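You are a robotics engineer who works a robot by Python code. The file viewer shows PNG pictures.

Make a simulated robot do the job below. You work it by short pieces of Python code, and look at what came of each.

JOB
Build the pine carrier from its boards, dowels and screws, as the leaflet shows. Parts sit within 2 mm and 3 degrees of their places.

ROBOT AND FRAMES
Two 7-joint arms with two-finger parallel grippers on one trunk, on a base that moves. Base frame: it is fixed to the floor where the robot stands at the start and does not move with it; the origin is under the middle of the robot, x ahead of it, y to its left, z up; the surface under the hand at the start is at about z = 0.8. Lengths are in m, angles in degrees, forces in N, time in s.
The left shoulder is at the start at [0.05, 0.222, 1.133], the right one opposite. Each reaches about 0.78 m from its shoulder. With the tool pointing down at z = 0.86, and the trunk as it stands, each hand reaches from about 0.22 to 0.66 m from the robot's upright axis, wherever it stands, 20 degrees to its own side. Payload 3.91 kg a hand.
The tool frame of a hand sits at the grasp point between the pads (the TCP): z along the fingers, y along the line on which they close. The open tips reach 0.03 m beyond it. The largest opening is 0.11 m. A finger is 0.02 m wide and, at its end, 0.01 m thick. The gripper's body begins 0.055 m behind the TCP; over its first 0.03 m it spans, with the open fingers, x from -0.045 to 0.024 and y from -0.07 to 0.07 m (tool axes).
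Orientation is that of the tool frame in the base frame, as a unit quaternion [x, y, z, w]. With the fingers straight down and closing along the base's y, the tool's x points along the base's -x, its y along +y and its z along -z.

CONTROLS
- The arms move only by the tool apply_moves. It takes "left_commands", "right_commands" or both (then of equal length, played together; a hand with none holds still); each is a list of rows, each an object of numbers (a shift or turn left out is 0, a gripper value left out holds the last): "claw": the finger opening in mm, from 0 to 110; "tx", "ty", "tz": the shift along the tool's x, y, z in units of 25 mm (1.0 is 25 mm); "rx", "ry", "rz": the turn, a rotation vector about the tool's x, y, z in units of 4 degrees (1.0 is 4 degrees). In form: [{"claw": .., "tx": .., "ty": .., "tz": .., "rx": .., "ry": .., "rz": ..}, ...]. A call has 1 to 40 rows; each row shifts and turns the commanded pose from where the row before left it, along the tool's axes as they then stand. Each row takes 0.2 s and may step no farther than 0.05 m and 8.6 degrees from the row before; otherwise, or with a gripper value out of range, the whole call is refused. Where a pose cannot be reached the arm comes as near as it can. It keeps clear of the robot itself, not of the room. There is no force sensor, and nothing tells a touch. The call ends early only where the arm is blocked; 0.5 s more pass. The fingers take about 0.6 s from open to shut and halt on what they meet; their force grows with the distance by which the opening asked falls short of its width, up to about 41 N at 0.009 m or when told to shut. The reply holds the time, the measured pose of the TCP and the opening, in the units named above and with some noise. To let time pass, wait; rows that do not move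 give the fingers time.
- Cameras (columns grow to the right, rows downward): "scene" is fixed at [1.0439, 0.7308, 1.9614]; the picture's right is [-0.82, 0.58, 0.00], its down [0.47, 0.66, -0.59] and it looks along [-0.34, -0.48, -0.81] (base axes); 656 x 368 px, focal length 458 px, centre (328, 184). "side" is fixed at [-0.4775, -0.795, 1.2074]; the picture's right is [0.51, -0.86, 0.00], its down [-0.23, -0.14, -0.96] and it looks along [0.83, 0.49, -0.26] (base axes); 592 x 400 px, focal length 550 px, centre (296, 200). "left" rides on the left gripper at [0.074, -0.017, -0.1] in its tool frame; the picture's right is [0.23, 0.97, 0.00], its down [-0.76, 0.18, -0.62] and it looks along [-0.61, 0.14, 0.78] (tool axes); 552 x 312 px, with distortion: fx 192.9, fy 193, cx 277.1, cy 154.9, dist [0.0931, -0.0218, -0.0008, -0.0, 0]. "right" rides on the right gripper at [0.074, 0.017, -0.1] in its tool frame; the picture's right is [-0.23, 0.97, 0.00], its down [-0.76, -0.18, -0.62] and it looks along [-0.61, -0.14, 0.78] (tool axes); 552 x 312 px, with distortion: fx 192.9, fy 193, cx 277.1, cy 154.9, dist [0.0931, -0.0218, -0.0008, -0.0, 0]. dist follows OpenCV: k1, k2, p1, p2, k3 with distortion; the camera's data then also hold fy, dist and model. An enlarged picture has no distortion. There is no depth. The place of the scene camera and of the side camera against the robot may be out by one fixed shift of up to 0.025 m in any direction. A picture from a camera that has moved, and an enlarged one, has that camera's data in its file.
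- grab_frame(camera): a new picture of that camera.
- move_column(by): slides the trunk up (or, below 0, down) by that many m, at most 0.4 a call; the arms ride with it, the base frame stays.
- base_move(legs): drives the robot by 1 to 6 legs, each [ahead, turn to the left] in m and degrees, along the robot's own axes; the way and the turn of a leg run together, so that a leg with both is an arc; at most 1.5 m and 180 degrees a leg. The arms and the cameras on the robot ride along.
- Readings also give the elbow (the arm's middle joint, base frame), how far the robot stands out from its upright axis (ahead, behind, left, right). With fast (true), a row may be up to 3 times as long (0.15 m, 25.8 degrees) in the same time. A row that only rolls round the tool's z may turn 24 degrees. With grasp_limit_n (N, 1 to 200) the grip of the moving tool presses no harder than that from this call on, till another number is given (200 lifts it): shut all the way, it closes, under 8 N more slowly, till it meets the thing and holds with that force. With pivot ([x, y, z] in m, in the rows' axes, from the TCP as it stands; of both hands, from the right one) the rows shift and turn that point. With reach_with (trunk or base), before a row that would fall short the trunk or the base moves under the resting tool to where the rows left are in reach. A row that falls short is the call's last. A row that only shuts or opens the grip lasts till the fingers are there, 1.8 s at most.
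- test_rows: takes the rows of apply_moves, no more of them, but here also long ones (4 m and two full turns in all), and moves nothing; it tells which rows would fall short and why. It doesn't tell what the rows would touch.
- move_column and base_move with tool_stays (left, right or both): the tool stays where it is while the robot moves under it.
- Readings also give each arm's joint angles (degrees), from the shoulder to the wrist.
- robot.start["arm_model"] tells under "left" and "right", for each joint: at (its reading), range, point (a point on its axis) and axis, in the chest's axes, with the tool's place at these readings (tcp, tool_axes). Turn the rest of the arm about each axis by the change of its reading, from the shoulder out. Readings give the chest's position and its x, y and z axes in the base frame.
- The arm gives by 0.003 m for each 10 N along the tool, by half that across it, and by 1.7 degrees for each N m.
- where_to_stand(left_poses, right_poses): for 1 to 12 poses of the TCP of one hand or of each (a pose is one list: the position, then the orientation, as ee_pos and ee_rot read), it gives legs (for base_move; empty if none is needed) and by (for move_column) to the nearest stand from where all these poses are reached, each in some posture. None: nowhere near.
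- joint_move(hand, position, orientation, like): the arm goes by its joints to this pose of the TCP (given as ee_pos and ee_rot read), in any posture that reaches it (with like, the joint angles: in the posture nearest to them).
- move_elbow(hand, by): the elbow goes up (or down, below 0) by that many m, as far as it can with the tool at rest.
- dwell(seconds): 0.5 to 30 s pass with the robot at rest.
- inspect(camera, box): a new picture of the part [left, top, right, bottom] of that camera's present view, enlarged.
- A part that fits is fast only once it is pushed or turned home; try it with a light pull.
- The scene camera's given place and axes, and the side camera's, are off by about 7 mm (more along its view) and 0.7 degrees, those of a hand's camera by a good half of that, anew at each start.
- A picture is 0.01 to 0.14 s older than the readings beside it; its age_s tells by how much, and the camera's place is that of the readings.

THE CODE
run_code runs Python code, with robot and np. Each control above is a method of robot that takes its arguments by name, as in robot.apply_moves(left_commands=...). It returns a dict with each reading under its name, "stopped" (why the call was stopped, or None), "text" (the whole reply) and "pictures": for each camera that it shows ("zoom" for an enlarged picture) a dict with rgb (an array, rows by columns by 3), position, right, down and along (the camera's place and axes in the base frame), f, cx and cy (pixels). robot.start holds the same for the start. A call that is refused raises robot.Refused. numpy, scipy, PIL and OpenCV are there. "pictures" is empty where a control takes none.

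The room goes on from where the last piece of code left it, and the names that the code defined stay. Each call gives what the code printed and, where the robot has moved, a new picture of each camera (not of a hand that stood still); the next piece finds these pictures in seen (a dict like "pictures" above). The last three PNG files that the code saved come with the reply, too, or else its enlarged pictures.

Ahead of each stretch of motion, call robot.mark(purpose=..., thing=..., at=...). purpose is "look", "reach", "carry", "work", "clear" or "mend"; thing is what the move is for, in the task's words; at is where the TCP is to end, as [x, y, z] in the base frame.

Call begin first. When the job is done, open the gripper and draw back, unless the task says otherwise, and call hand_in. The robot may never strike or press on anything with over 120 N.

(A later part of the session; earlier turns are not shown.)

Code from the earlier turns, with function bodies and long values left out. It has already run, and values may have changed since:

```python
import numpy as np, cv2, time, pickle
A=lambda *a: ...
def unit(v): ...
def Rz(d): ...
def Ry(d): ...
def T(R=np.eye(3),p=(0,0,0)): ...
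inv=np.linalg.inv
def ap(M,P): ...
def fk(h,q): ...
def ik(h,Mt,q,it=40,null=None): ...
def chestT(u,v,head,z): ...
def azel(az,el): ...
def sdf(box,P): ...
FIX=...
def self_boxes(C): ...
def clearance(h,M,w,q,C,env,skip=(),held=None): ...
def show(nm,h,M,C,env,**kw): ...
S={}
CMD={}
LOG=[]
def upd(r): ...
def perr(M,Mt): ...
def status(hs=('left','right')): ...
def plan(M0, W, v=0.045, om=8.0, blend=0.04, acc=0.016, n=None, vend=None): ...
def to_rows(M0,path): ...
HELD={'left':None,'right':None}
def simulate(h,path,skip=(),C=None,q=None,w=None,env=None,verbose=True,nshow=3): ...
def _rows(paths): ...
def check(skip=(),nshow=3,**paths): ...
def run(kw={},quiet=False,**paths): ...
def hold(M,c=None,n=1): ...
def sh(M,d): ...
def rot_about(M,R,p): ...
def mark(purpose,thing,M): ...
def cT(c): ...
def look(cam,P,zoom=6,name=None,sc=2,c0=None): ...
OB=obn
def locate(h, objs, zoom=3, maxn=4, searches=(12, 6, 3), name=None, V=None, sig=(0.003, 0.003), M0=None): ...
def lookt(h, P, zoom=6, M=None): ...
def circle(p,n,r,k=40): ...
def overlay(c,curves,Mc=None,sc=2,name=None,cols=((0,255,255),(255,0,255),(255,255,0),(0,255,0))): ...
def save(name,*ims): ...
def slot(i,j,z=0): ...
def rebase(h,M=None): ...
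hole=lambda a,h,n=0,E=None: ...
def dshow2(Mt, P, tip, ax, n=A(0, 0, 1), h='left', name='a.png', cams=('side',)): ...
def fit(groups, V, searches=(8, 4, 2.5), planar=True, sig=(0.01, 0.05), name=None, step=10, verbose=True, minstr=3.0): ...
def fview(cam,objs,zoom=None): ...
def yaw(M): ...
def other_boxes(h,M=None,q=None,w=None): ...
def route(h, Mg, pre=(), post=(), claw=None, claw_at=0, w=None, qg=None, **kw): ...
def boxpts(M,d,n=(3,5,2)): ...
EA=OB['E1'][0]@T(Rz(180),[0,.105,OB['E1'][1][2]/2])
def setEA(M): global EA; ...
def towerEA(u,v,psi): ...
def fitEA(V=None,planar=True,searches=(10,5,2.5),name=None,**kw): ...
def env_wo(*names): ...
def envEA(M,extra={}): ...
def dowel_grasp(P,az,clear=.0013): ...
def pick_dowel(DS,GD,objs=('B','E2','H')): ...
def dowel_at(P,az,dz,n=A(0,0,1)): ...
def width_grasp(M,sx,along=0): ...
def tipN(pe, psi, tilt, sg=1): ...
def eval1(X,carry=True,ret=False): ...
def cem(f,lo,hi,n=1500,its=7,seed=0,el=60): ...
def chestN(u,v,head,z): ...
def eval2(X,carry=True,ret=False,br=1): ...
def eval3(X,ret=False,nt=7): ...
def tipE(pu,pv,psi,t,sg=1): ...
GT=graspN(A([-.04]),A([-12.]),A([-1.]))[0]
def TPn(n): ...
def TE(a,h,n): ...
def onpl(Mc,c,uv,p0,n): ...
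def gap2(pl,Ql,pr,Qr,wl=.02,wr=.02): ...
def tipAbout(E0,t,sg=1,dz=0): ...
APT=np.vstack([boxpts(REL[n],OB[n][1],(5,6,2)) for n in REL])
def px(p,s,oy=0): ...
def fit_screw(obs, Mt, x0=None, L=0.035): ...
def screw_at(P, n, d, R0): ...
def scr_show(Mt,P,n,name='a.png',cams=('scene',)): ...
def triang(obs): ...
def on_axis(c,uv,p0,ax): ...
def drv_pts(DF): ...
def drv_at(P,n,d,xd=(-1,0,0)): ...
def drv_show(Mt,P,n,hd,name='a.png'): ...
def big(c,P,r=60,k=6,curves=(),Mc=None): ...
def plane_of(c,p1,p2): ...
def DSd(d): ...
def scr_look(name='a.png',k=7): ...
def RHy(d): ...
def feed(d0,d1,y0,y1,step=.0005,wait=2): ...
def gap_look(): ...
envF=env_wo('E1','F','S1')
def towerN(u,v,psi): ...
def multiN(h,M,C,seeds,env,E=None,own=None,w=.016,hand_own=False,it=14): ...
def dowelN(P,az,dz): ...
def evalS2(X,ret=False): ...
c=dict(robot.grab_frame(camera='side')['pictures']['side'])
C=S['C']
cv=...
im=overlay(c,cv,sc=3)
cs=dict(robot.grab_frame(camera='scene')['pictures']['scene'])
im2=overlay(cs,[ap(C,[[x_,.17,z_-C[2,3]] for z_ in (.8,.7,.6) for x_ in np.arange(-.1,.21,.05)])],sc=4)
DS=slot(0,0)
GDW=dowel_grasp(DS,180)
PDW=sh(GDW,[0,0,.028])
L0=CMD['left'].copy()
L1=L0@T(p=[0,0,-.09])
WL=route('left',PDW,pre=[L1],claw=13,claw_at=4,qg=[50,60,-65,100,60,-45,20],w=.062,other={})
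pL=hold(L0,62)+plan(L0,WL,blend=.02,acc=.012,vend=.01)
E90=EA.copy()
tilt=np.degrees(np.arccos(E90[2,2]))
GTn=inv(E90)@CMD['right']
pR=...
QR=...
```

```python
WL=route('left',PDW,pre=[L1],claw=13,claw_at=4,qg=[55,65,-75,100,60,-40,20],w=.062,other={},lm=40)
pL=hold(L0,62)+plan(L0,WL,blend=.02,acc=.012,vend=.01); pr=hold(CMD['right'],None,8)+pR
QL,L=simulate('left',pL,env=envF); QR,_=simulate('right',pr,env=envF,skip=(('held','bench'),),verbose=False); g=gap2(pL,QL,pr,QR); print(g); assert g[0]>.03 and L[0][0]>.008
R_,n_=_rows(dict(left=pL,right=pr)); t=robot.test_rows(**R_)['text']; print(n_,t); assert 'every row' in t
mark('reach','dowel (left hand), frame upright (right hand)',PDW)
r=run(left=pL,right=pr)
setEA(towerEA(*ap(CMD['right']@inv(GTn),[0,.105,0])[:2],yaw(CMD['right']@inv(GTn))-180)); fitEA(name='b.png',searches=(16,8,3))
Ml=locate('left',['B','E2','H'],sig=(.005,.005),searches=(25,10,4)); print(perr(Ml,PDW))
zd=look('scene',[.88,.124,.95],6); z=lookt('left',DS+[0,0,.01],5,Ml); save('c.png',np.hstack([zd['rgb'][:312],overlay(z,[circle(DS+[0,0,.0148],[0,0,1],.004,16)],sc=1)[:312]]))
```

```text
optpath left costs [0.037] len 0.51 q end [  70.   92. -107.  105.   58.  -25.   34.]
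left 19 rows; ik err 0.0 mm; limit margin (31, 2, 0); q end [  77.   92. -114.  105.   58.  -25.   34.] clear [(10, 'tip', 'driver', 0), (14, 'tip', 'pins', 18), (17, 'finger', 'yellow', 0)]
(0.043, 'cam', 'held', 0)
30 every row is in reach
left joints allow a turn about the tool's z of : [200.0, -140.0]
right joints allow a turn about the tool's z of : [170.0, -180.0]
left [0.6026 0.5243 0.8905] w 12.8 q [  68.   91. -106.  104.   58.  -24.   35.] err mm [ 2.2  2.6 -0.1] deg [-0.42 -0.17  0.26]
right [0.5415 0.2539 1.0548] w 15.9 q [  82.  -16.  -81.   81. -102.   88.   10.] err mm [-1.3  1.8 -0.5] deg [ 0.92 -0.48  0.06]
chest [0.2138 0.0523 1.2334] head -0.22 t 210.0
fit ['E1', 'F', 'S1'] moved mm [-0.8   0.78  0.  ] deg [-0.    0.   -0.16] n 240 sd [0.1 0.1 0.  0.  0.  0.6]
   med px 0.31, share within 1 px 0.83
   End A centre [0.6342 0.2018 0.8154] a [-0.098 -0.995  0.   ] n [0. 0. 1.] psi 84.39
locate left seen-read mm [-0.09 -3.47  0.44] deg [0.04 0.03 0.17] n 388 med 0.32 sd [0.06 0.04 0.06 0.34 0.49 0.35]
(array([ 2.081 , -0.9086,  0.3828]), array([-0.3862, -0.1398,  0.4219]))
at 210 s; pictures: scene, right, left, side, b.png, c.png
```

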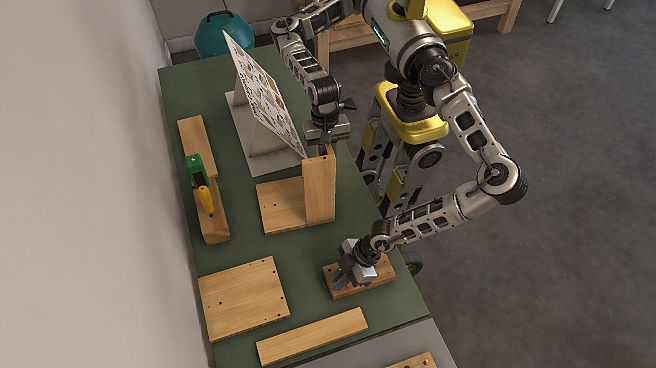

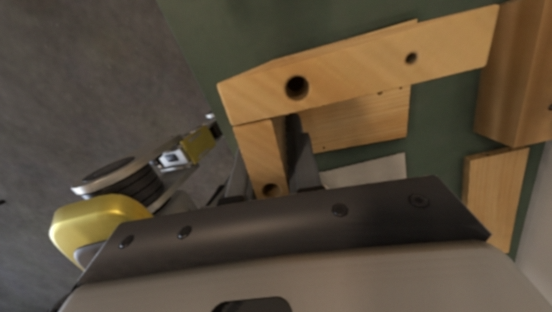

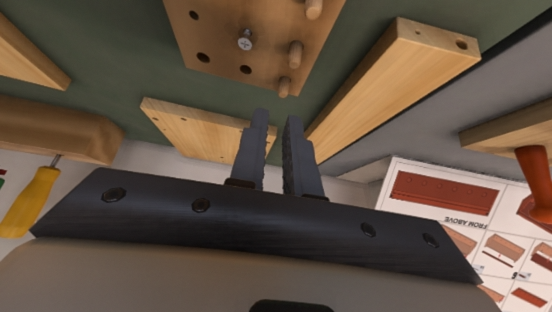

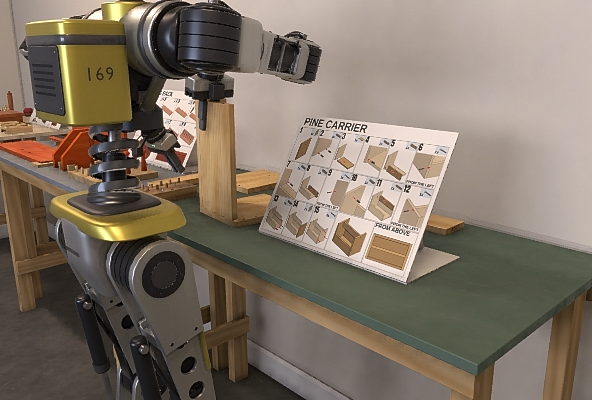

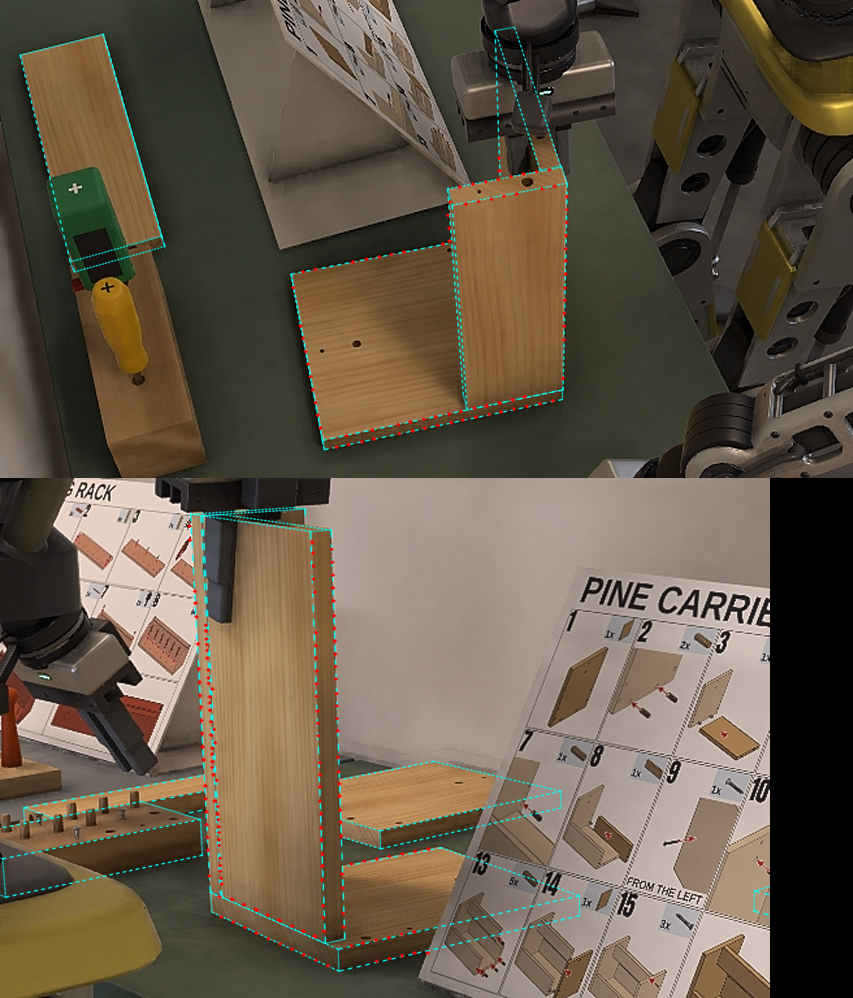

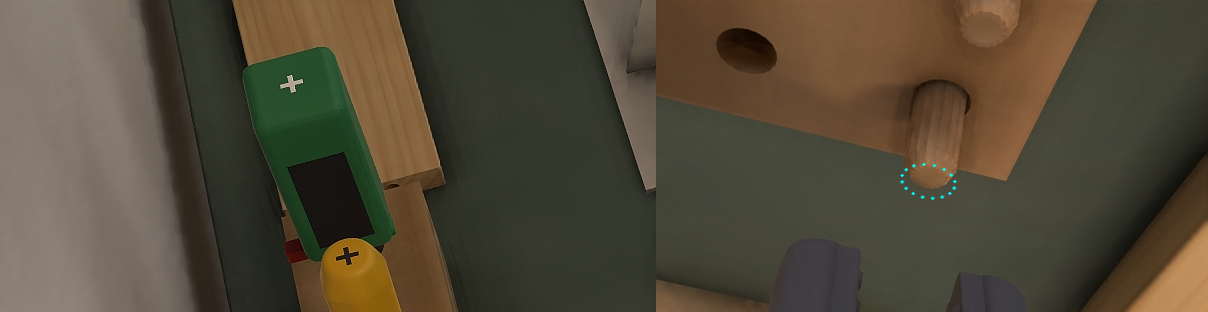

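```python
mark('reach','dowel',GDW)
DTip,DAx,G2=pick_dowel(DS,GDW); print(DTip,DAx,S['leftw'])
LU=sh(G2,[0,0,.045]); mark('carry','dowel',LU)
run(left=plan(G2,[LU],acc=.008))
HELD['left']=A([DTip,DTip-DAx*.03])
Lb,Rb=S['left'].copy(),S['right'].copy()
mark('carry','frame and dowel (turn the base under the hands)',CMD['right'])
r=upd(robot.base_move(legs=[[0,33]],tool_stays='both')); print(r['text'][:300]); status()
print(perr(S['left'],Lb),perr(S['right'],Rb))
fitEA(name='c.png',searches=(16,8,3))
```

```text
left joints allow a turn about the tool's z of : [210.0, -130.0]
locate left seen-read mm [ 0.68 -3.32  0.75] deg [ 0.06 -0.12  0.15] n 306 med 0.27 sd [0.05 0.02 0.02 0.23 0.36 0.33]
at grasp true-cmd (array([-0.2535, -0.0805, -0.5064]), array([ 0.3369,  0.0253, -0.0998]))
left joints allow a turn about the tool's z of : [210.0, -130.0]
[ 0.0146 -0.0003  0.046 ] [ 0.5295 -0.0059  0.8483] 0.0061
left joints allow a turn about the tool's z of : [200.0, -140.0]
left [0.6003 0.5252 0.9084] w 6.1 q [  68.   93. -102.  107.   61.  -27.   31.] err mm [0.2 3.5 1.4] deg [-0.09  0.12 -0.04]
chest [0.2139 0.0525 1.2334] head -0.22 t 213.0
STOPPED: stopped in leg 1: the robot was blocked (the scanner: something stands in the base's way); the commanded pose is now the measured one
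clock: 220.0
left_ee_pos: [0.7236, 0.3376, 0.907]
left_ee_rot: [0.141, 0.951, -0.038, 0.273]
left_gripper_width: 0.0061
left_joint angles: [75.4, 53.6, -100.3, 87.8, 71.4, -36.6, 17.6]
left_elbow: [0.3845, 0.4735, 1.1787]
right_ee_pos: [0.5911, 0.0946, 1.0554]
right_ee_rot: [0.819, 0.564, 0.084, -0.
left [0.6042 0.522  0.907 ] w 6.1 q [  75.   54. -100.   88.   71.  -37.   18.] err mm [ 4.1  0.2 -0. ] deg [-0.07 -0.02 -0.88]
right [0.543  0.2521 1.0554] w 15.9 q [  81.   13.  -78.  104. -102.   91.   28.] err mm [ 0.2 -0.1  0.1] deg [ 0.72 -0.2   0.34]
chest [0.2134 0.0512 1.233 ] head 24.56 t 220.0
(array([ 3.9346, -3.251 , -1.4   ]), array([ 0.019 , -0.1385, -0.8373])) (array([ 1.3419, -1.8026,  0.6   ]), array([-0.196 ,  0.2799,  0.2831]))
fit ['E1', 'F', 'S1'] moved mm [ 1.7  -1.52  0.  ] deg [-0.    0.    0.42] n 255 sd [0.1 0.1 0.  0.  0.  0.6]
   med px 0.38, share within 1 px 0.79
   End A centre [0.6361 0.2006 0.8154] a [-0.091 -0.996  0.   ] n [0. 0. 1.] psi 84.81
at 220 s; pictures: scene, left, side, c.png
```

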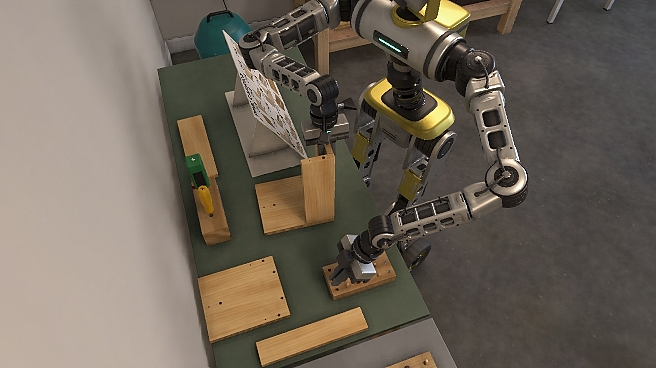

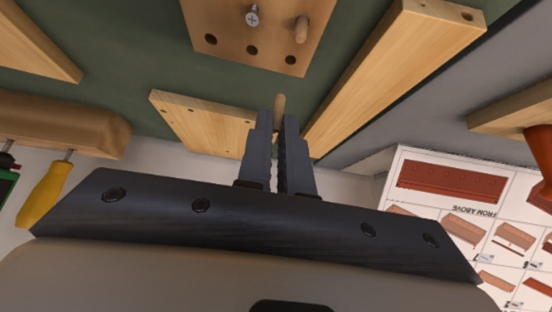

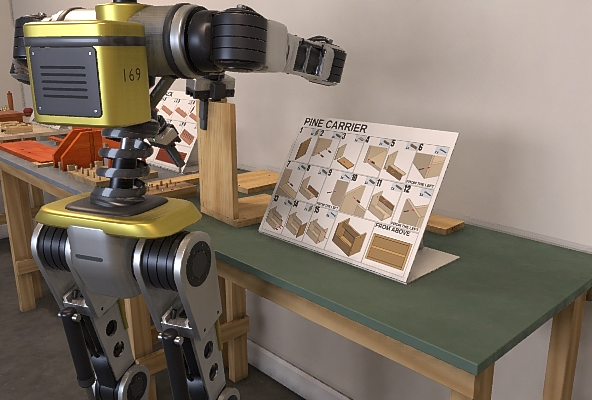

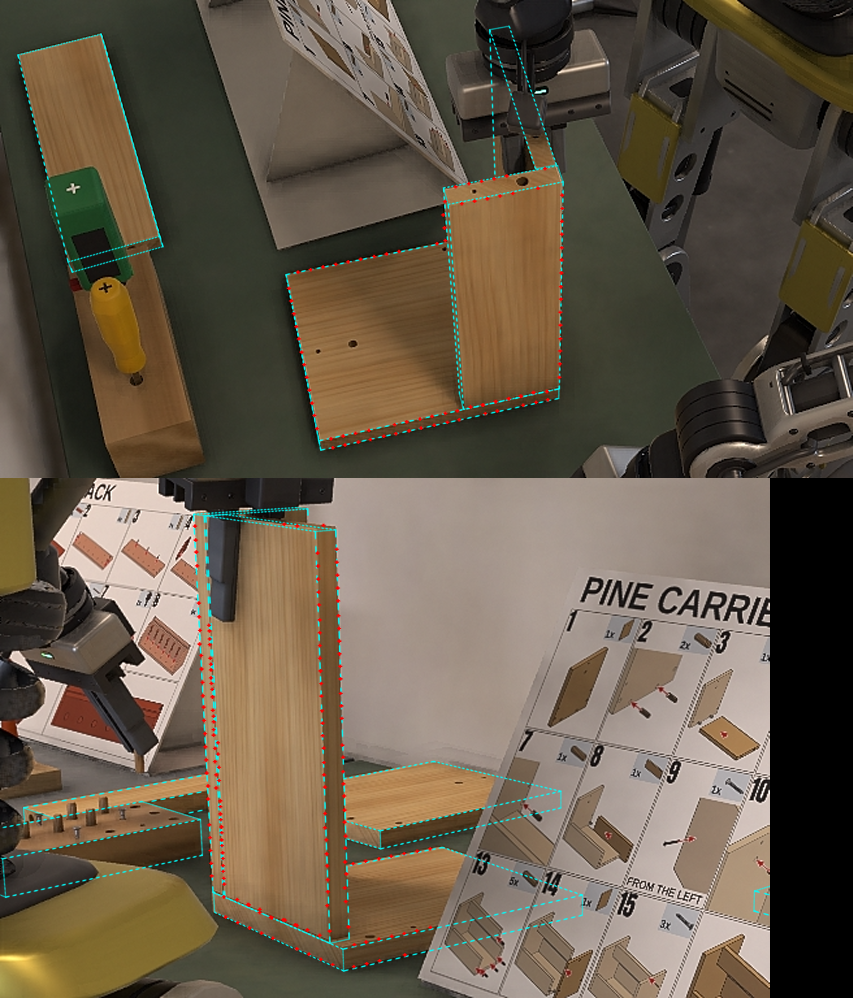

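```python
print(r['text'][300:1800])
zs=look('side',[.45,.45,.25],2.2); zc=look('scene',[.35,.4,.15],3)
Ms=cT(zs); grid=A([[u_,v_,0] for u_ in np.arange(.2,1.0,.1) for v_ in np.arange(0,.91,.1)])
im=overlay(zs,[grid,A([[.4,.5,z_] for z_ in np.arange(0,.8,.1)])],sc=2); im2=overlay(zc,[grid,A([[.4,.5,z_] for z_ in np.arange(0,.8,.1)])],sc=2)
save('c.png',im,im2)
```

```text
061]
right_gripper_width: 0.0159
right_joint angles: [80.6, 13.4, -78.5, 104.2, -102.2, 90.6, 28.3]
right_elbow: [0.5957, -0.223, 1.1875]
trunk travel left (down, up): [-0.474, 0.008]
robot x, y, heading: [0.223, -0.0131, 8.8]
stands out: [0.579, 0.293, 0.515, 0.326]
chest position: [0.2193, -0.0089, 1.233]
chest axes: [[0.9884, 0.1521, -0.0003], [-0.1521, 0.9884, 0.0], [0.0003, 0.0001, 1.0]]
stopped in leg 1: the robot was blocked (the scanner: something stands in the base's way); the commanded pose is now the measured one
at 220 s; pictures: c.png
```

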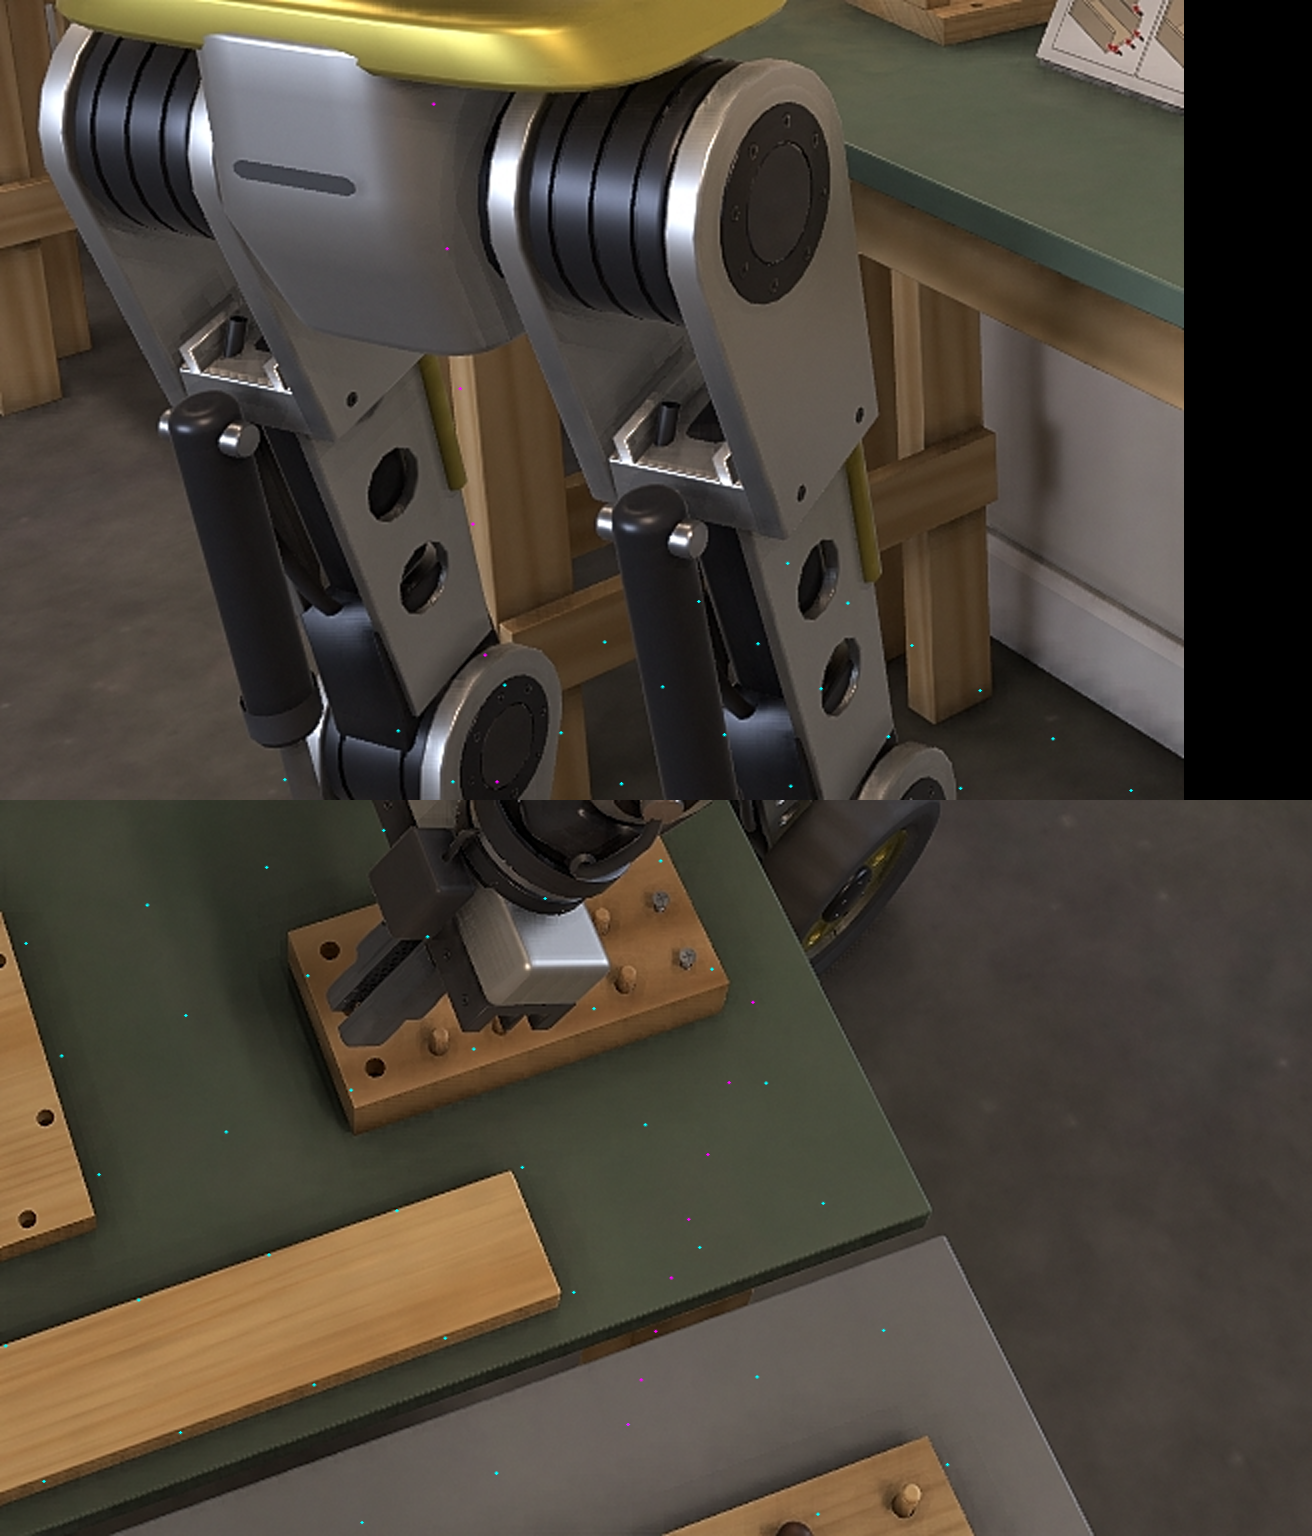

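```python
C=S['C']; HD_=24.56
for off,lean in ((0,0),(.007,0),(.007,2.5)):
    Mg=width_grasp(OB['S2'][0],1,.0); Mg=sh(rot_about(Mg,Ry(-lean),ap(Mg,[0,0,.024])),[-off,0,.002*(lean>0)])
    for q3 in (-115,-130,-142):
        q=np.radians([85,40,q3,50,-60,55,-70]); Mt=inv(C)@Mg
        for it in range(8): q[2]=np.radians(q3); q,e=ik('right',Mt,q)
        P=ap(C,fk('right',q)[1]); ed=A([[.694,P[3,1]*.5+P[5,1]*.5,1.065]]); t_=np.linspace(0,1,50)[:,None]; fa=P[3]+(P[5]-P[3])*t_; d=sdf(FIX['sheet'],fa)
        print(off,lean,np.degrees(q).round(),'axis to sheet %.1f at %.2f'%(d.min()*1e3,t_[d.argmin(),0]),P[3].round(3),P[5].round(3))
x,s=cem(evalS2,[.6,.15,-15,-20,HD_,.16],[.74,.31,40,20,HD_,.16],n=300,its=5,el=30); a_,q_=evalS2(x[None],True); print(x.round(3),a_.round(),q_.round(),sep='\n'); X2=x
# real size of a forearm against the model
P=ap(C,fk('left',S['leftq'])[1]); zc=look('scene',(P[3]+P[5])/2,3.5); ax=unit(P[5]-P[3]); Ax=C[:3,:3]@fk('left',S['leftq'])[2][3]; print('elbow axis',Ax,'view',unit((P[3]+P[5])/2-cT(zc)[:3,3]))
sv=unit(np.cross(ax,(P[3]+P[5])/2-cT(zc)[:3,3])); t_=np.linspace(0,1,21)[:,None]
im=overlay(zc,[P[3]+(P[5]-P[3])*t_+sv*k for k in (-.047,0,.047)],sc=2)
P=ap(C,fk('right',S['rightq'])[1]); zs=look('side',(P[3]+P[5])/2,3.2); ax=unit(P[5]-P[3]); sv=unit(np.cross(ax,(P[3]+P[5])/2-cT(zs)[:3,3])); print('elbow axis',C[:3,:3]@fk('right',S['rightq'])[2][3])
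Ms_,ds=FIX['sheet']
im2=overlay(zs,[P[3]+(P[5]-P[3])*t_+sv*k for k in (-.047,0,.047)]+[ap(Ms_,[[0,y,.151] for y in np.linspace(-.212,.212,30)])],sc=2); save('c.png',im,im2)
```

```text
0 0 [  75.   39. -115.   38.  -69.   60.  -71.] axis to sheet 54.1 at 0.35 [ 0.634 -0.19   1.161] [ 0.877 -0.12   1.022]
0 0 [  79.   37. -130.   38.  -55.   56.  -73.] axis to sheet 62.6 at 0.39 [ 0.639 -0.18   1.174] [ 0.877 -0.12   1.022]
0 0 [  82.   34. -142.   38.  -43.   53.  -76.] axis to sheet 68.2 at 0.39 [ 0.643 -0.17   1.182] [ 0.877 -0.12   1.022]
0.007 0 [  75.   41. -115.   42.  -71.   59.  -68.] axis to sheet 54.7 at 0.39 [ 0.633 -0.201  1.165] [ 0.87  -0.12   1.022]
0.007 0 [  80.   38. -130.   42.  -58.   55.  -70.] axis to sheet 64.0 at 0.41 [ 0.639 -0.189  1.18 ] [ 0.87  -0.12   1.022]
0.007 0 [  84.   36. -142.   42.  -46.   52.  -73.] axis to sheet 70.2 at 0.41 [ 0.643 -0.177  1.19 ] [ 0.87  -0.12   1.022]
0.007 2.5 [  76.   44. -115.   48.  -74.   56.  -64.] axis to sheet 55.8 at 0.41 [ 0.631 -0.213  1.171] [ 0.861 -0.12   1.024]
0.007 2.5 [  82.   41. -130.   48.  -62.   51.  -66.] axis to sheet 65.6 at 0.43 [ 0.637 -0.201  1.188] [ 0.861 -0.12   1.024]
0.007 2.5 [  86.   38. -142.   48.  -50.   48.  -69.] axis to sheet 72.3 at 0.45 [ 0.642 -0.188  1.199] [ 0.861 -0.12   1.024]
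[ 0.705  0.213 14.238  7.561 24.56   0.16 ]
[[22. 32. 19. 38.]]
[[  93.   -4.  -95.   50.  -95.   83.   65.]
 [  23.   -7.  -47.   82.  -21. -102.   84.]
 [  15.    1.  -68.   95.  -74.  -80.   81.]]
elbow axis [-0.3966 -0.0645 -0.9157] view [-0.4065 -0.4206 -0.8111]
elbow axis [ 0.185  -0.1287  0.9743]
at 220 s; pictures: c.png
```

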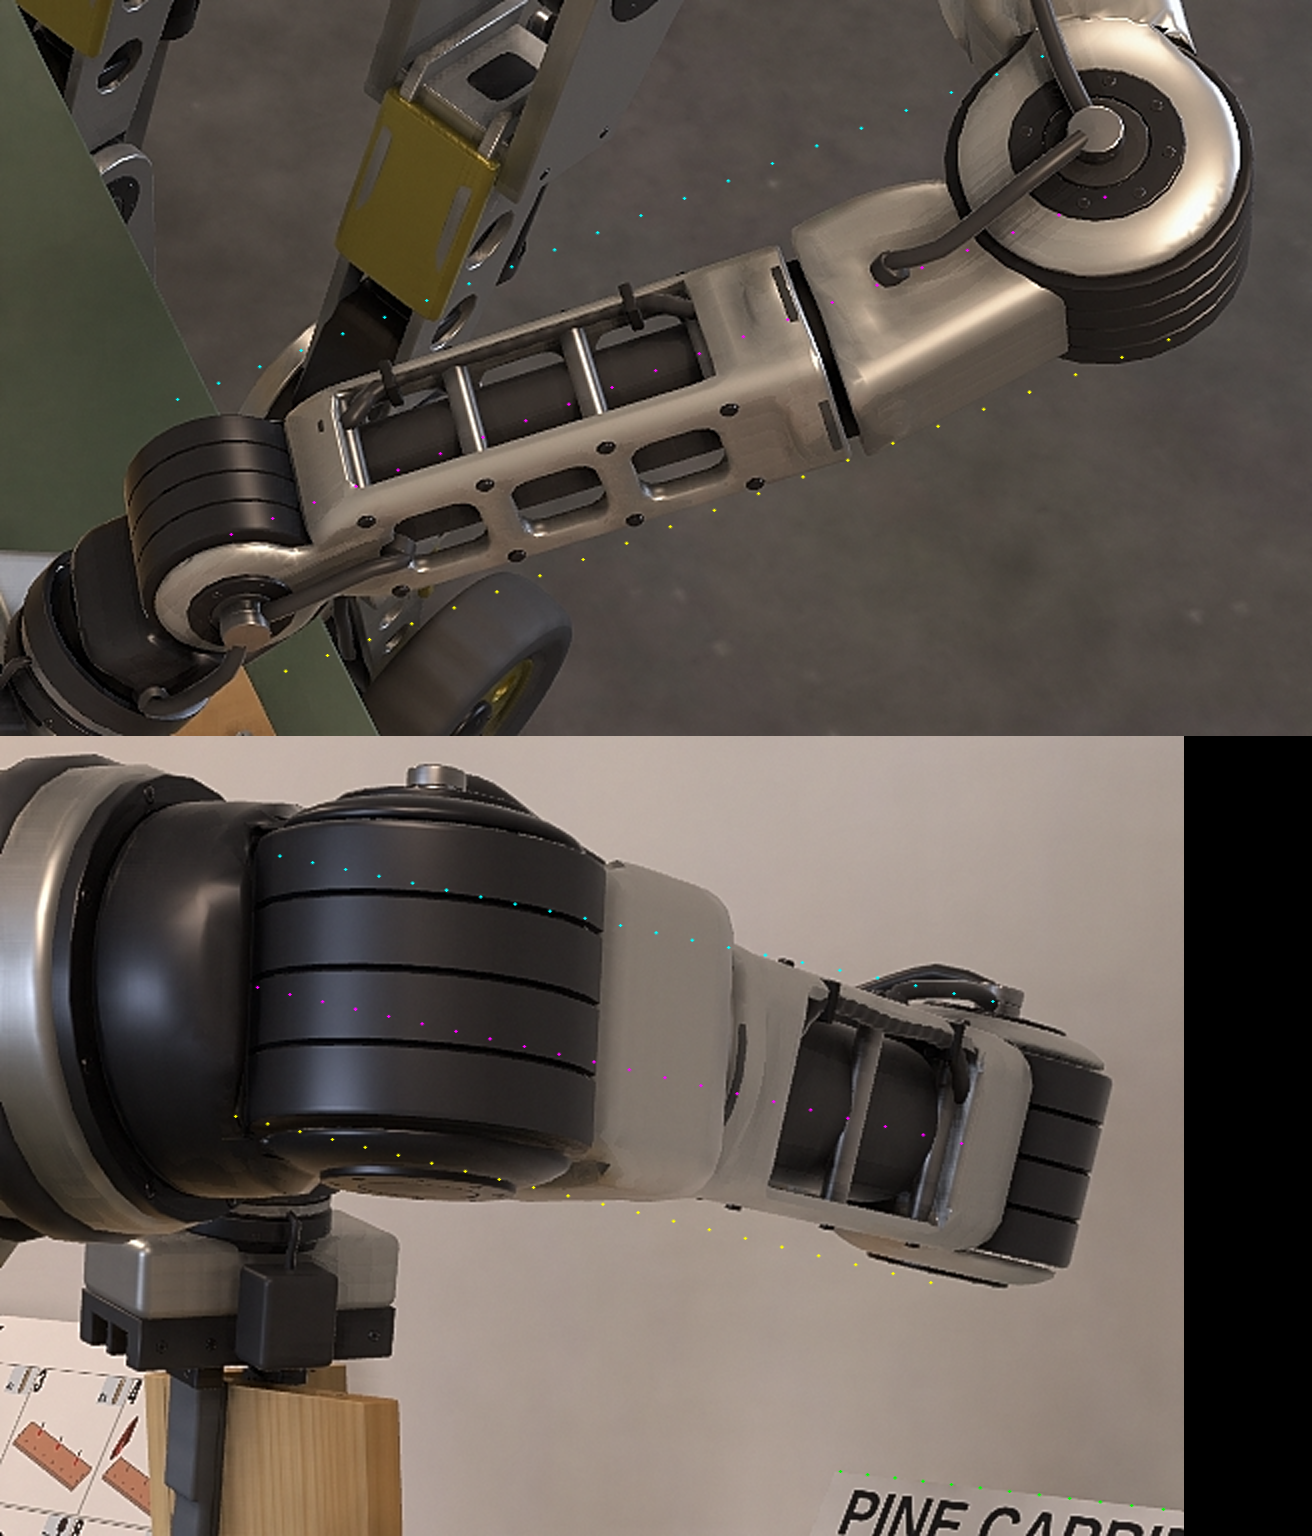

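```python
Mr=locate('right',['F','E1','S1'],sig=(.005,.01),searches=(25,10,4)); rebase('right'); GTn=inv(EA)@Mr; print(perr(GTn,GT))
Ml=locate('left',['B','E2','H'],sig=(.005,.005),searches=(25,10,4)); rebase('left')
E2T=towerEA(.697,.215,14); E0=EA.copy(); HELD['right']=ap(inv(GTn),APT)
def carry2(E0,E1,G,turn,lift=.014,n=10,pw=1.,bulge=(0,0)):
    c0=ap(E0,[0,.105,0]); c1=ap(E1,[0,.105,0]); W=[]
    for f in np.linspace(0,1,n+1):
        R=Rz(turn*f)@E0[:3,:3] if f<1 else E1[:3,:3]; c=c0+(c1-c0)*f**pw+A(*bulge,0)*np.sin(np.pi*f)+[0,0,lift]; W.append(T(R,c-R@A(0,.105,0))@G)
    return W+[sh(E1@G,[0,0,-.001])]
W=carry2(E0,E2T,GTn,14-84.8,bulge=(0,.012)); pR=plan(CMD['right'],W,blend=.008,om=7,acc=.008,vend=.005)
QR,_=simulate('right',pR,env=envF,skip=(('held','bench'),),nshow=5); print(gap2([(CMD['left'],None)],[S['leftq']],pR,QR))
# left hand to the hole
P7=ap(E2T,[.082,.028,0]); AZ7=14+225+7; env2=envEA(E2T)
I0=dowel_at(P7,AZ7,.012); show('dowel','left',dowel_at(P7,AZ7,-.012),S['C'],env2,w=.008,k=3,skip=('E1',))
# right hand to side 2
G2S=sh(width_grasp(OB['S2'][0],1,0),[-.004,0,.0005]); print(G2S[:3,:3].round(2))
save('c.png',np.zeros((10,10,3),np.uint8))
```

```text
locate right seen-read mm [ 0.37 -2.17 -0.57] deg [-0.02 -0.22 -0.69] n 373 med 0.31 sd [0.02 0.02 0.04 0.25 0.38 0.29]
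(array([-0.6906,  0.1261, -0.5493]), array([-0.0715, -0.0822, -0.5509]))
locate left seen-read mm [ 1.02 -3.45  0.94] deg [-0.06 -0.01  0.06] n 512 med 0.39 sd [0.05 0.06 0.06 0.37 0.4  0.3 ]
right 17 rows; ik err 0.0 mm; limit margin (18, 2, 14); q end [  85.   -5.  -79.   51. -112.   91.   65.] clear [(14, 'held', 'E2', 12), (26, 'held', 'plate', 8), (31, 'held', 'holder', 10), (55, 'held', 'sheet', 0), (59, 'held', 'driver', 12)]
(0.105, 'body', 'held', 6)
dowel left 
    0.018 [  71.    4. -111.   85.   48.  -89.  134.] (0.0174, 'box', 'F') elbow [0.42 0.39 1.13]
    0.018 [  69.    5. -108.   85.   45.  -91.  133.] (0.0174, 'box', 'F') elbow [0.41 0.4  1.12]
    0.018 [  69.    5. -108.   85.   45.  -91.  133.] (0.0174, 'box', 'F') elbow [0.41 0.4  1.12]
[[-0.02  1.    0.  ]
 [ 1.    0.02  0.  ]
 [ 0.    0.   -1.  ]]
at 220 s; pictures: c.png
```

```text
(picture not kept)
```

```python
W=carry2(E0,E2T,GTn,14-84.8,bulge=(0,.003)); pR=plan(CMD['right'],W,blend=.008,om=7,acc=.008,vend=.005)
QR,L=simulate('right',pR,env=envF,skip=(('held','bench'),),nshow=5); assert L[0][0]>.012
print(robot.test_rows(right_commands=to_rows(CMD['right'],pR))['text'])
mark('carry','frame (turn it for side 2)',W[-1])
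r=run(right=pR)
setEA(E2T); fitEA(name='c.png',searches=(16,8,3))
```

```text
right 17 rows; ik err 0.0 mm; limit margin (18, 2, 14); q end [  85.   -5.  -79.   51. -112.   91.   65.] clear [(17, 'held', 'E2', 12), (19, 'held', 'plate', 7), (31, 'held', 'holder', 10), (55, 'held', 'sheet', 0), (59, 'held', 'driver', 12)]
every row is in reach
right joints allow a turn about the tool's z of : [110.0, -230.0]
right [0.7127 0.3236 1.055 ] w 15.9 q [  86.   -6.  -80.   49. -110.   90.   64.] err mm [-0.4  4.8  1.2] deg [-0.2   0.17  0.97]
chest [0.2134 0.0512 1.2331] head 24.56 t 223.8
fit ['E1', 'F', 'S1'] moved mm [-0.    2.54  0.  ] deg [-0.    0.    0.25] n 283 sd [0.1 0.1 0.  0.  0.  0.8]
   med px 0.52, share within 1 px 0.77
   End A centre [0.6972 0.2175 0.8154] a [-0.969 -0.246  0.   ] n [0. 0. 1.] psi 14.25
at 224 s; pictures: scene, right, side, c.png
```

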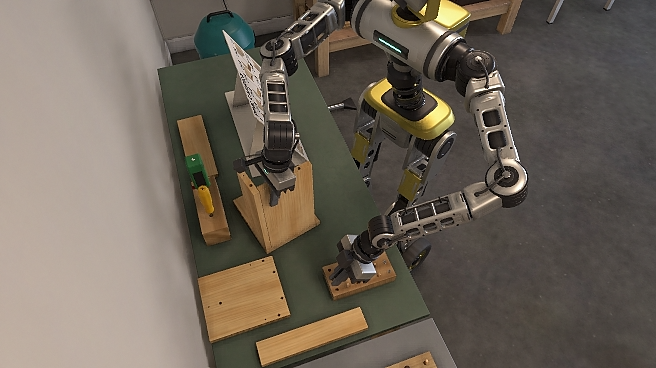

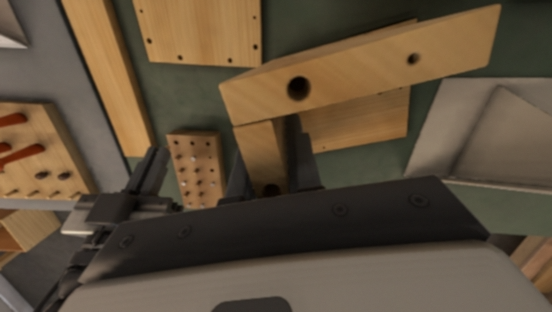

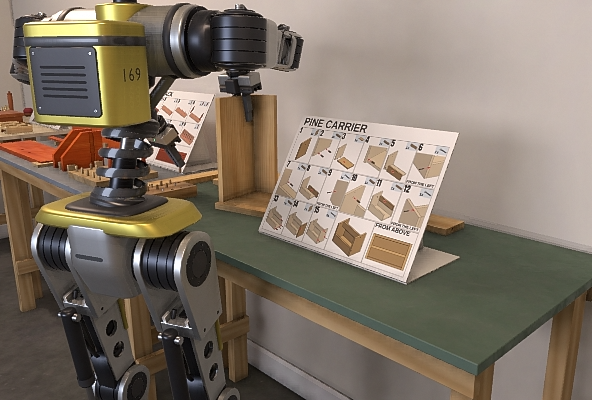

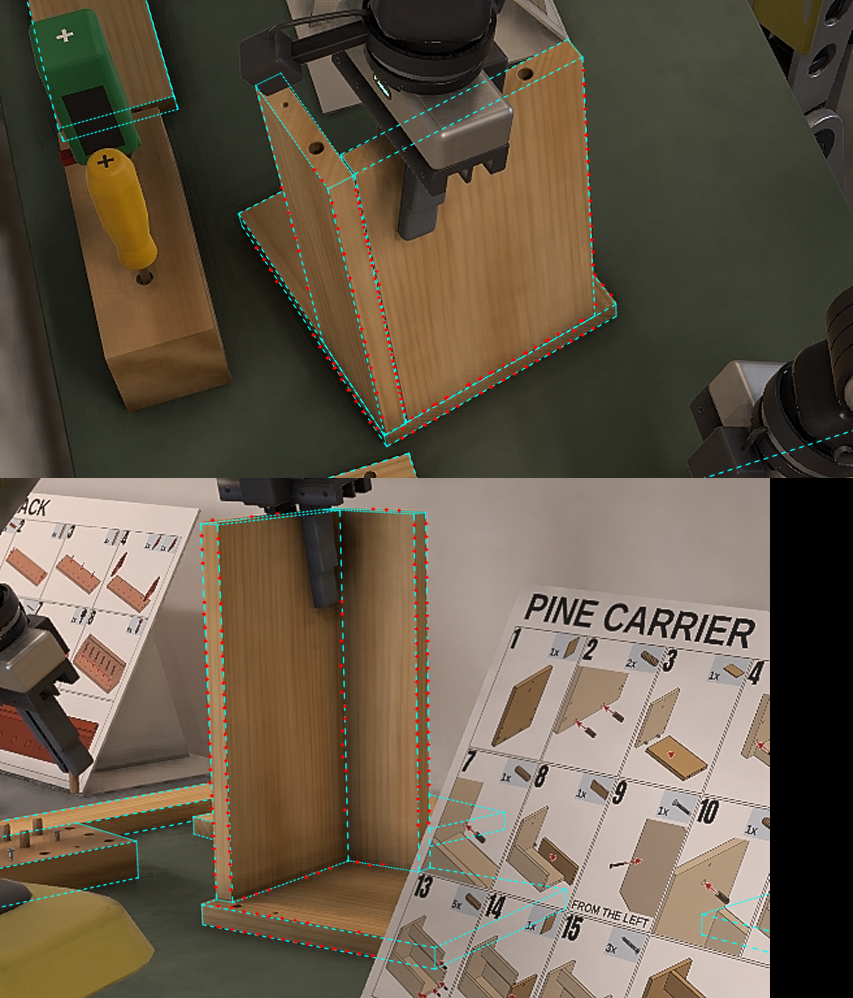

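```python
HELD['right']=None; CMD['right']=sh(CMD['right'],[0,.0025,0])
fit([['S2']],[fview('scene',['S2']),fview('side',['S2'])],searches=(8,4,2.5))
G2S=sh(width_grasp(OB['S2'][0],1,0),[-.004,0,.0005]); P2S=sh(G2S,[0,0,.075])
R0=CMD['right'].copy(); R1=sh(R0,[-.01,0,.095])
WR=route('right',P2S,pre=[R1],claw=104,claw_at=3,qg=[92,45,-130,55,-65,55,-70],w=.104,other={},mg=.035)
pR=hold(R0,36)+plan(R0,WR,blend=.02,acc=.012,vend=.01); QR,_=simulate('right',pR,w=.036,nshow=5); print([np.degrees(q).round() for q in QR[::3]])
P7=hole(.082,.028); AZ7=14.25+225+7; I0=dowel_at(P7,AZ7,.010); IA=sh(I0,azel(AZ7-25,0)*.02+[0,0,.025])
WL=route('left',IA,post=[I0],qg=[50,5,-80,85,15,-90,115],w=.008,other=other_boxes('left',P2S,QR[-1],.104),mg=.03)
pL=hold(CMD['left'],None,6)+plan(CMD['left'],WL,blend=.01,acc=.012,vend=.006); QL,_=simulate('left',pL,nshow=5); print([np.degrees(q).round() for q in QL[::3]]); print([m[:3,3].round(2) for m,_ in pL[::3]])
check(left=pL,right=pR)
save('c.png',np.zeros((10,10,3),np.uint8))
```

```text
fit ['S2'] moved mm [-0.4  -0.09 -0.  ] deg [ 0.    0.   -0.11] n 69 sd [0.1 0.1 0.  0.  0.  1.3]
   med px 0.09, share within 1 px 0.91
optpath right costs [0.038] len 0.58 q end [ 71.  49. -84.  54. -95.  76. -61.]
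right 22 rows; ik err 0.0 mm; limit margin (17, 6, 4); q end [ 69.  49. -79.  54. -98.  78. -61.] clear [(5, 'box', 'F', 0), (8, 'tip', 'F', 3), (9, 'finger', 'F', 2), (18, 'tip', 'S1', 0), (28, 'fore', 'sheet', 21)]
[array([  86.,   -5.,  -80.,   50., -111.,   90.,   65.]), array([  93.,   -6.,  -76.,   49., -108.,   97.,   64.]), array([  95.,    8.,  -75.,   65., -107.,   96.,   45.]), array([  92.,   23.,  -74.,   76., -104.,   91.,   17.]), array([ 87.,  31., -72.,  63., -96.,  87., -26.]), array([ 81.,  37., -75.,  54., -95.,  88., -51.]), array([ 73.,  46., -78.,  55., -98.,  83., -58.]), array([ 69.,  49., -79.,  54., -98.,  78., -61.])]
optpath left costs [0.013] len 0.31 q end [  66.    8.  -98.   94.   41. -103.  130.]
left 21 rows; ik err 0.0 mm; limit margin (12, 6, 17); q end [ 65.   8. -99.  88.  40. -98. 128.] clear [(4, 'tip', 'F', 20), (10, 'held', 'E1', 20), (15, 'held', 'pins', 0), (25, 'body', 'F', 11), (25, 'held', 'bench', 20)]
[array([  75.,   53., -100.,   88.,   71.,  -37.,   18.]), array([  75.,   53., -100.,   88.,   71.,  -37.,   18.]), array([  76.,   54., -100.,   90.,   69.,  -39.,   22.]), array([  76.,   51., -100.,  107.,   56.,  -56.,   60.]), array([ 71.,  35., -99., 115.,  44., -81., 102.]), array([ 67.,  15., -98., 103.,  43., -99., 124.]), array([  65.,    8.,  -98.,   91.,   40., -101.,  129.])]
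[array([0.61, 0.52, 0.91]), array([0.61, 0.52, 0.91]), array([0.6 , 0.51, 0.91]), array([0.57, 0.43, 0.92]), array([0.54, 0.32, 0.91]), array([0.56, 0.26, 0.9 ]), array([0.59, 0.25, 0.89])]
left 21 rows; ik err 0.0 mm; limit margin (12, 6, 17); q end [ 65.   8. -99.  88.  40. -98. 128.] clear [(4, 'tip', 'F', 20), (10, 'held', 'E1', 20), (15, 'held', 'pins', 0)]
right 22 rows; ik err 0.0 mm; limit margin (17, 6, 4); q end [ 69.  49. -79.  54. -98.  78. -61.] clear [(5, 'box', 'F', 0), (8, 'tip', 'F', 3), (9, 'finger', 'F', 2)]
arm gap (0.147, 'body', 'body', 0)
test_rows: every row is in reach
at 224 s; pictures: scene, side, c.png
```

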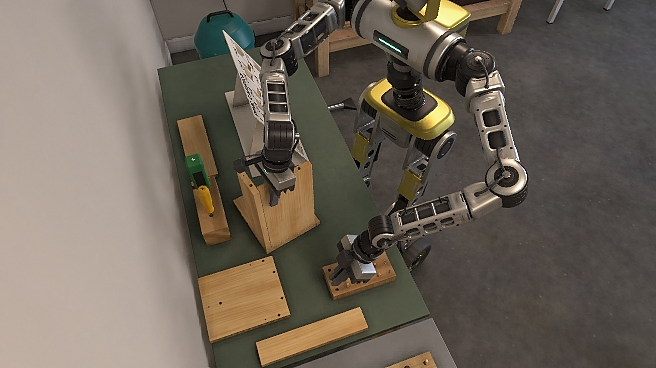

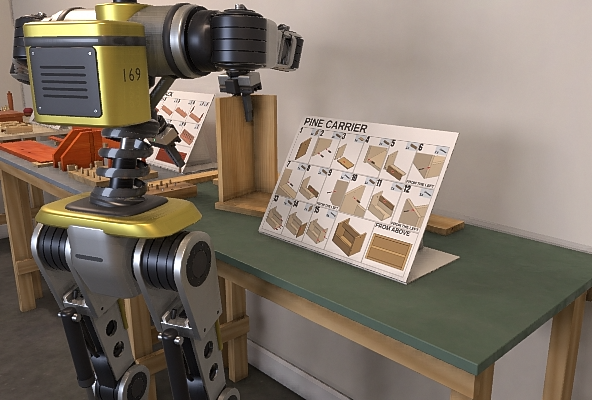

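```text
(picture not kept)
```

```python
I0s=sh(I0,azel(AZ7,0)*.006); P2S=sh(G2S,[0,0,.10])
WR=route('right',P2S,pre=[R1],claw=104,claw_at=3,qg=[92,45,-130,55,-65,55,-70],w=.104,other={},mg=.035); pR=hold(R0,36)+plan(R0,WR,blend=.02,acc=.012,vend=.01)
pL=hold(CMD['left'],None,6)+plan(CMD['left'],WL[:-1]+[I0s],blend=.01,acc=.012,vend=.006); check(left=pL,right=pR)
mark('carry','dowel (left hand), reach for side 2 (right hand)',I0s)
r=run(left=pL,right=pR)
fitEA(searches=(8,4,2.5)); P7=hole(.082,.028)
Ml=locate('left',['E1','F','S1'],sig=(.005,.005),searches=(25,10,4),name='b.png'); print(perr(Ml,I0s),'tip',ap(inv(EA),ap(Ml,DTip))*1e3)
dshow2(Ml,P7,DTip,DAx,name='c.png',cams=('side',))
```

```text
optpath right costs [0.037] len 0.56 q end [ 77.  51. -90.  57. -91.  77. -60.]
left 21 rows; ik err 0.0 mm; limit margin (13, 6, 17); q end [ 64.   7. -99.  88.  40. -98. 128.] clear [(9, 'tip', 'F', 20), (10, 'held', 'E1', 20), (15, 'held', 'pins', 0)]
right 22 rows; ik err 0.0 mm; limit margin (16, 6, 4); q end [ 76.  51. -88.  57. -92.  78. -60.] clear [(5, 'box', 'F', 0), (8, 'tip', 'F', 3), (9, 'finger', 'F', 2)]
arm gap (0.147, 'body', 'body', 0)
test_rows: every row is in reach 
left joints allow a turn about the tool's z of : [320.0, -90.0]
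right joints allow a turn about the tool's z of : [230.0, -110.0]
left [0.5904 0.2593 0.871 ] w 6.1 q [ 64.   8. -98.  89.  39. -98. 128.] err mm [-1.2  3.7 -1.1] deg [-0.   -0.11 -0.17]
right [ 0.8745 -0.1156  0.9307] w 104.0 q [ 74.  50. -85.  56. -94.  79. -61.] err mm [ 1.6  4.3 -1.8] deg [0.37 0.3  0.76]
chest [0.2133 0.051  1.2332] head 24.56 t 228.8
fit ['E1', 'F', 'S1'] moved mm [-0.81 -0.04  0.  ] deg [-0.   -0.    0.23] n 267 sd [0.  0.1 0.  0.  0.  0.8]
   med px 0.37, share within 1 px 0.77
   End A centre [0.6967 0.2174 0.8154] a [-0.968 -0.25   0.   ] n [-0.  0.  1.] psi 14.47
locate left seen-read mm [ 0.88 -1.96 -0.5 ] deg [-0.19 -0.21 -0.33] n 140 med 0.27 sd [0.06 0.29 0.17 1.63 0.83 1.49]
(array([-0.346 ,  1.7641, -1.6337]), array([-0.1928, -0.3195, -0.5043])) tip [84.4212 30.9322  8.3566]
at 229 s; pictures: scene, right, left, side, b.png, c.png
```

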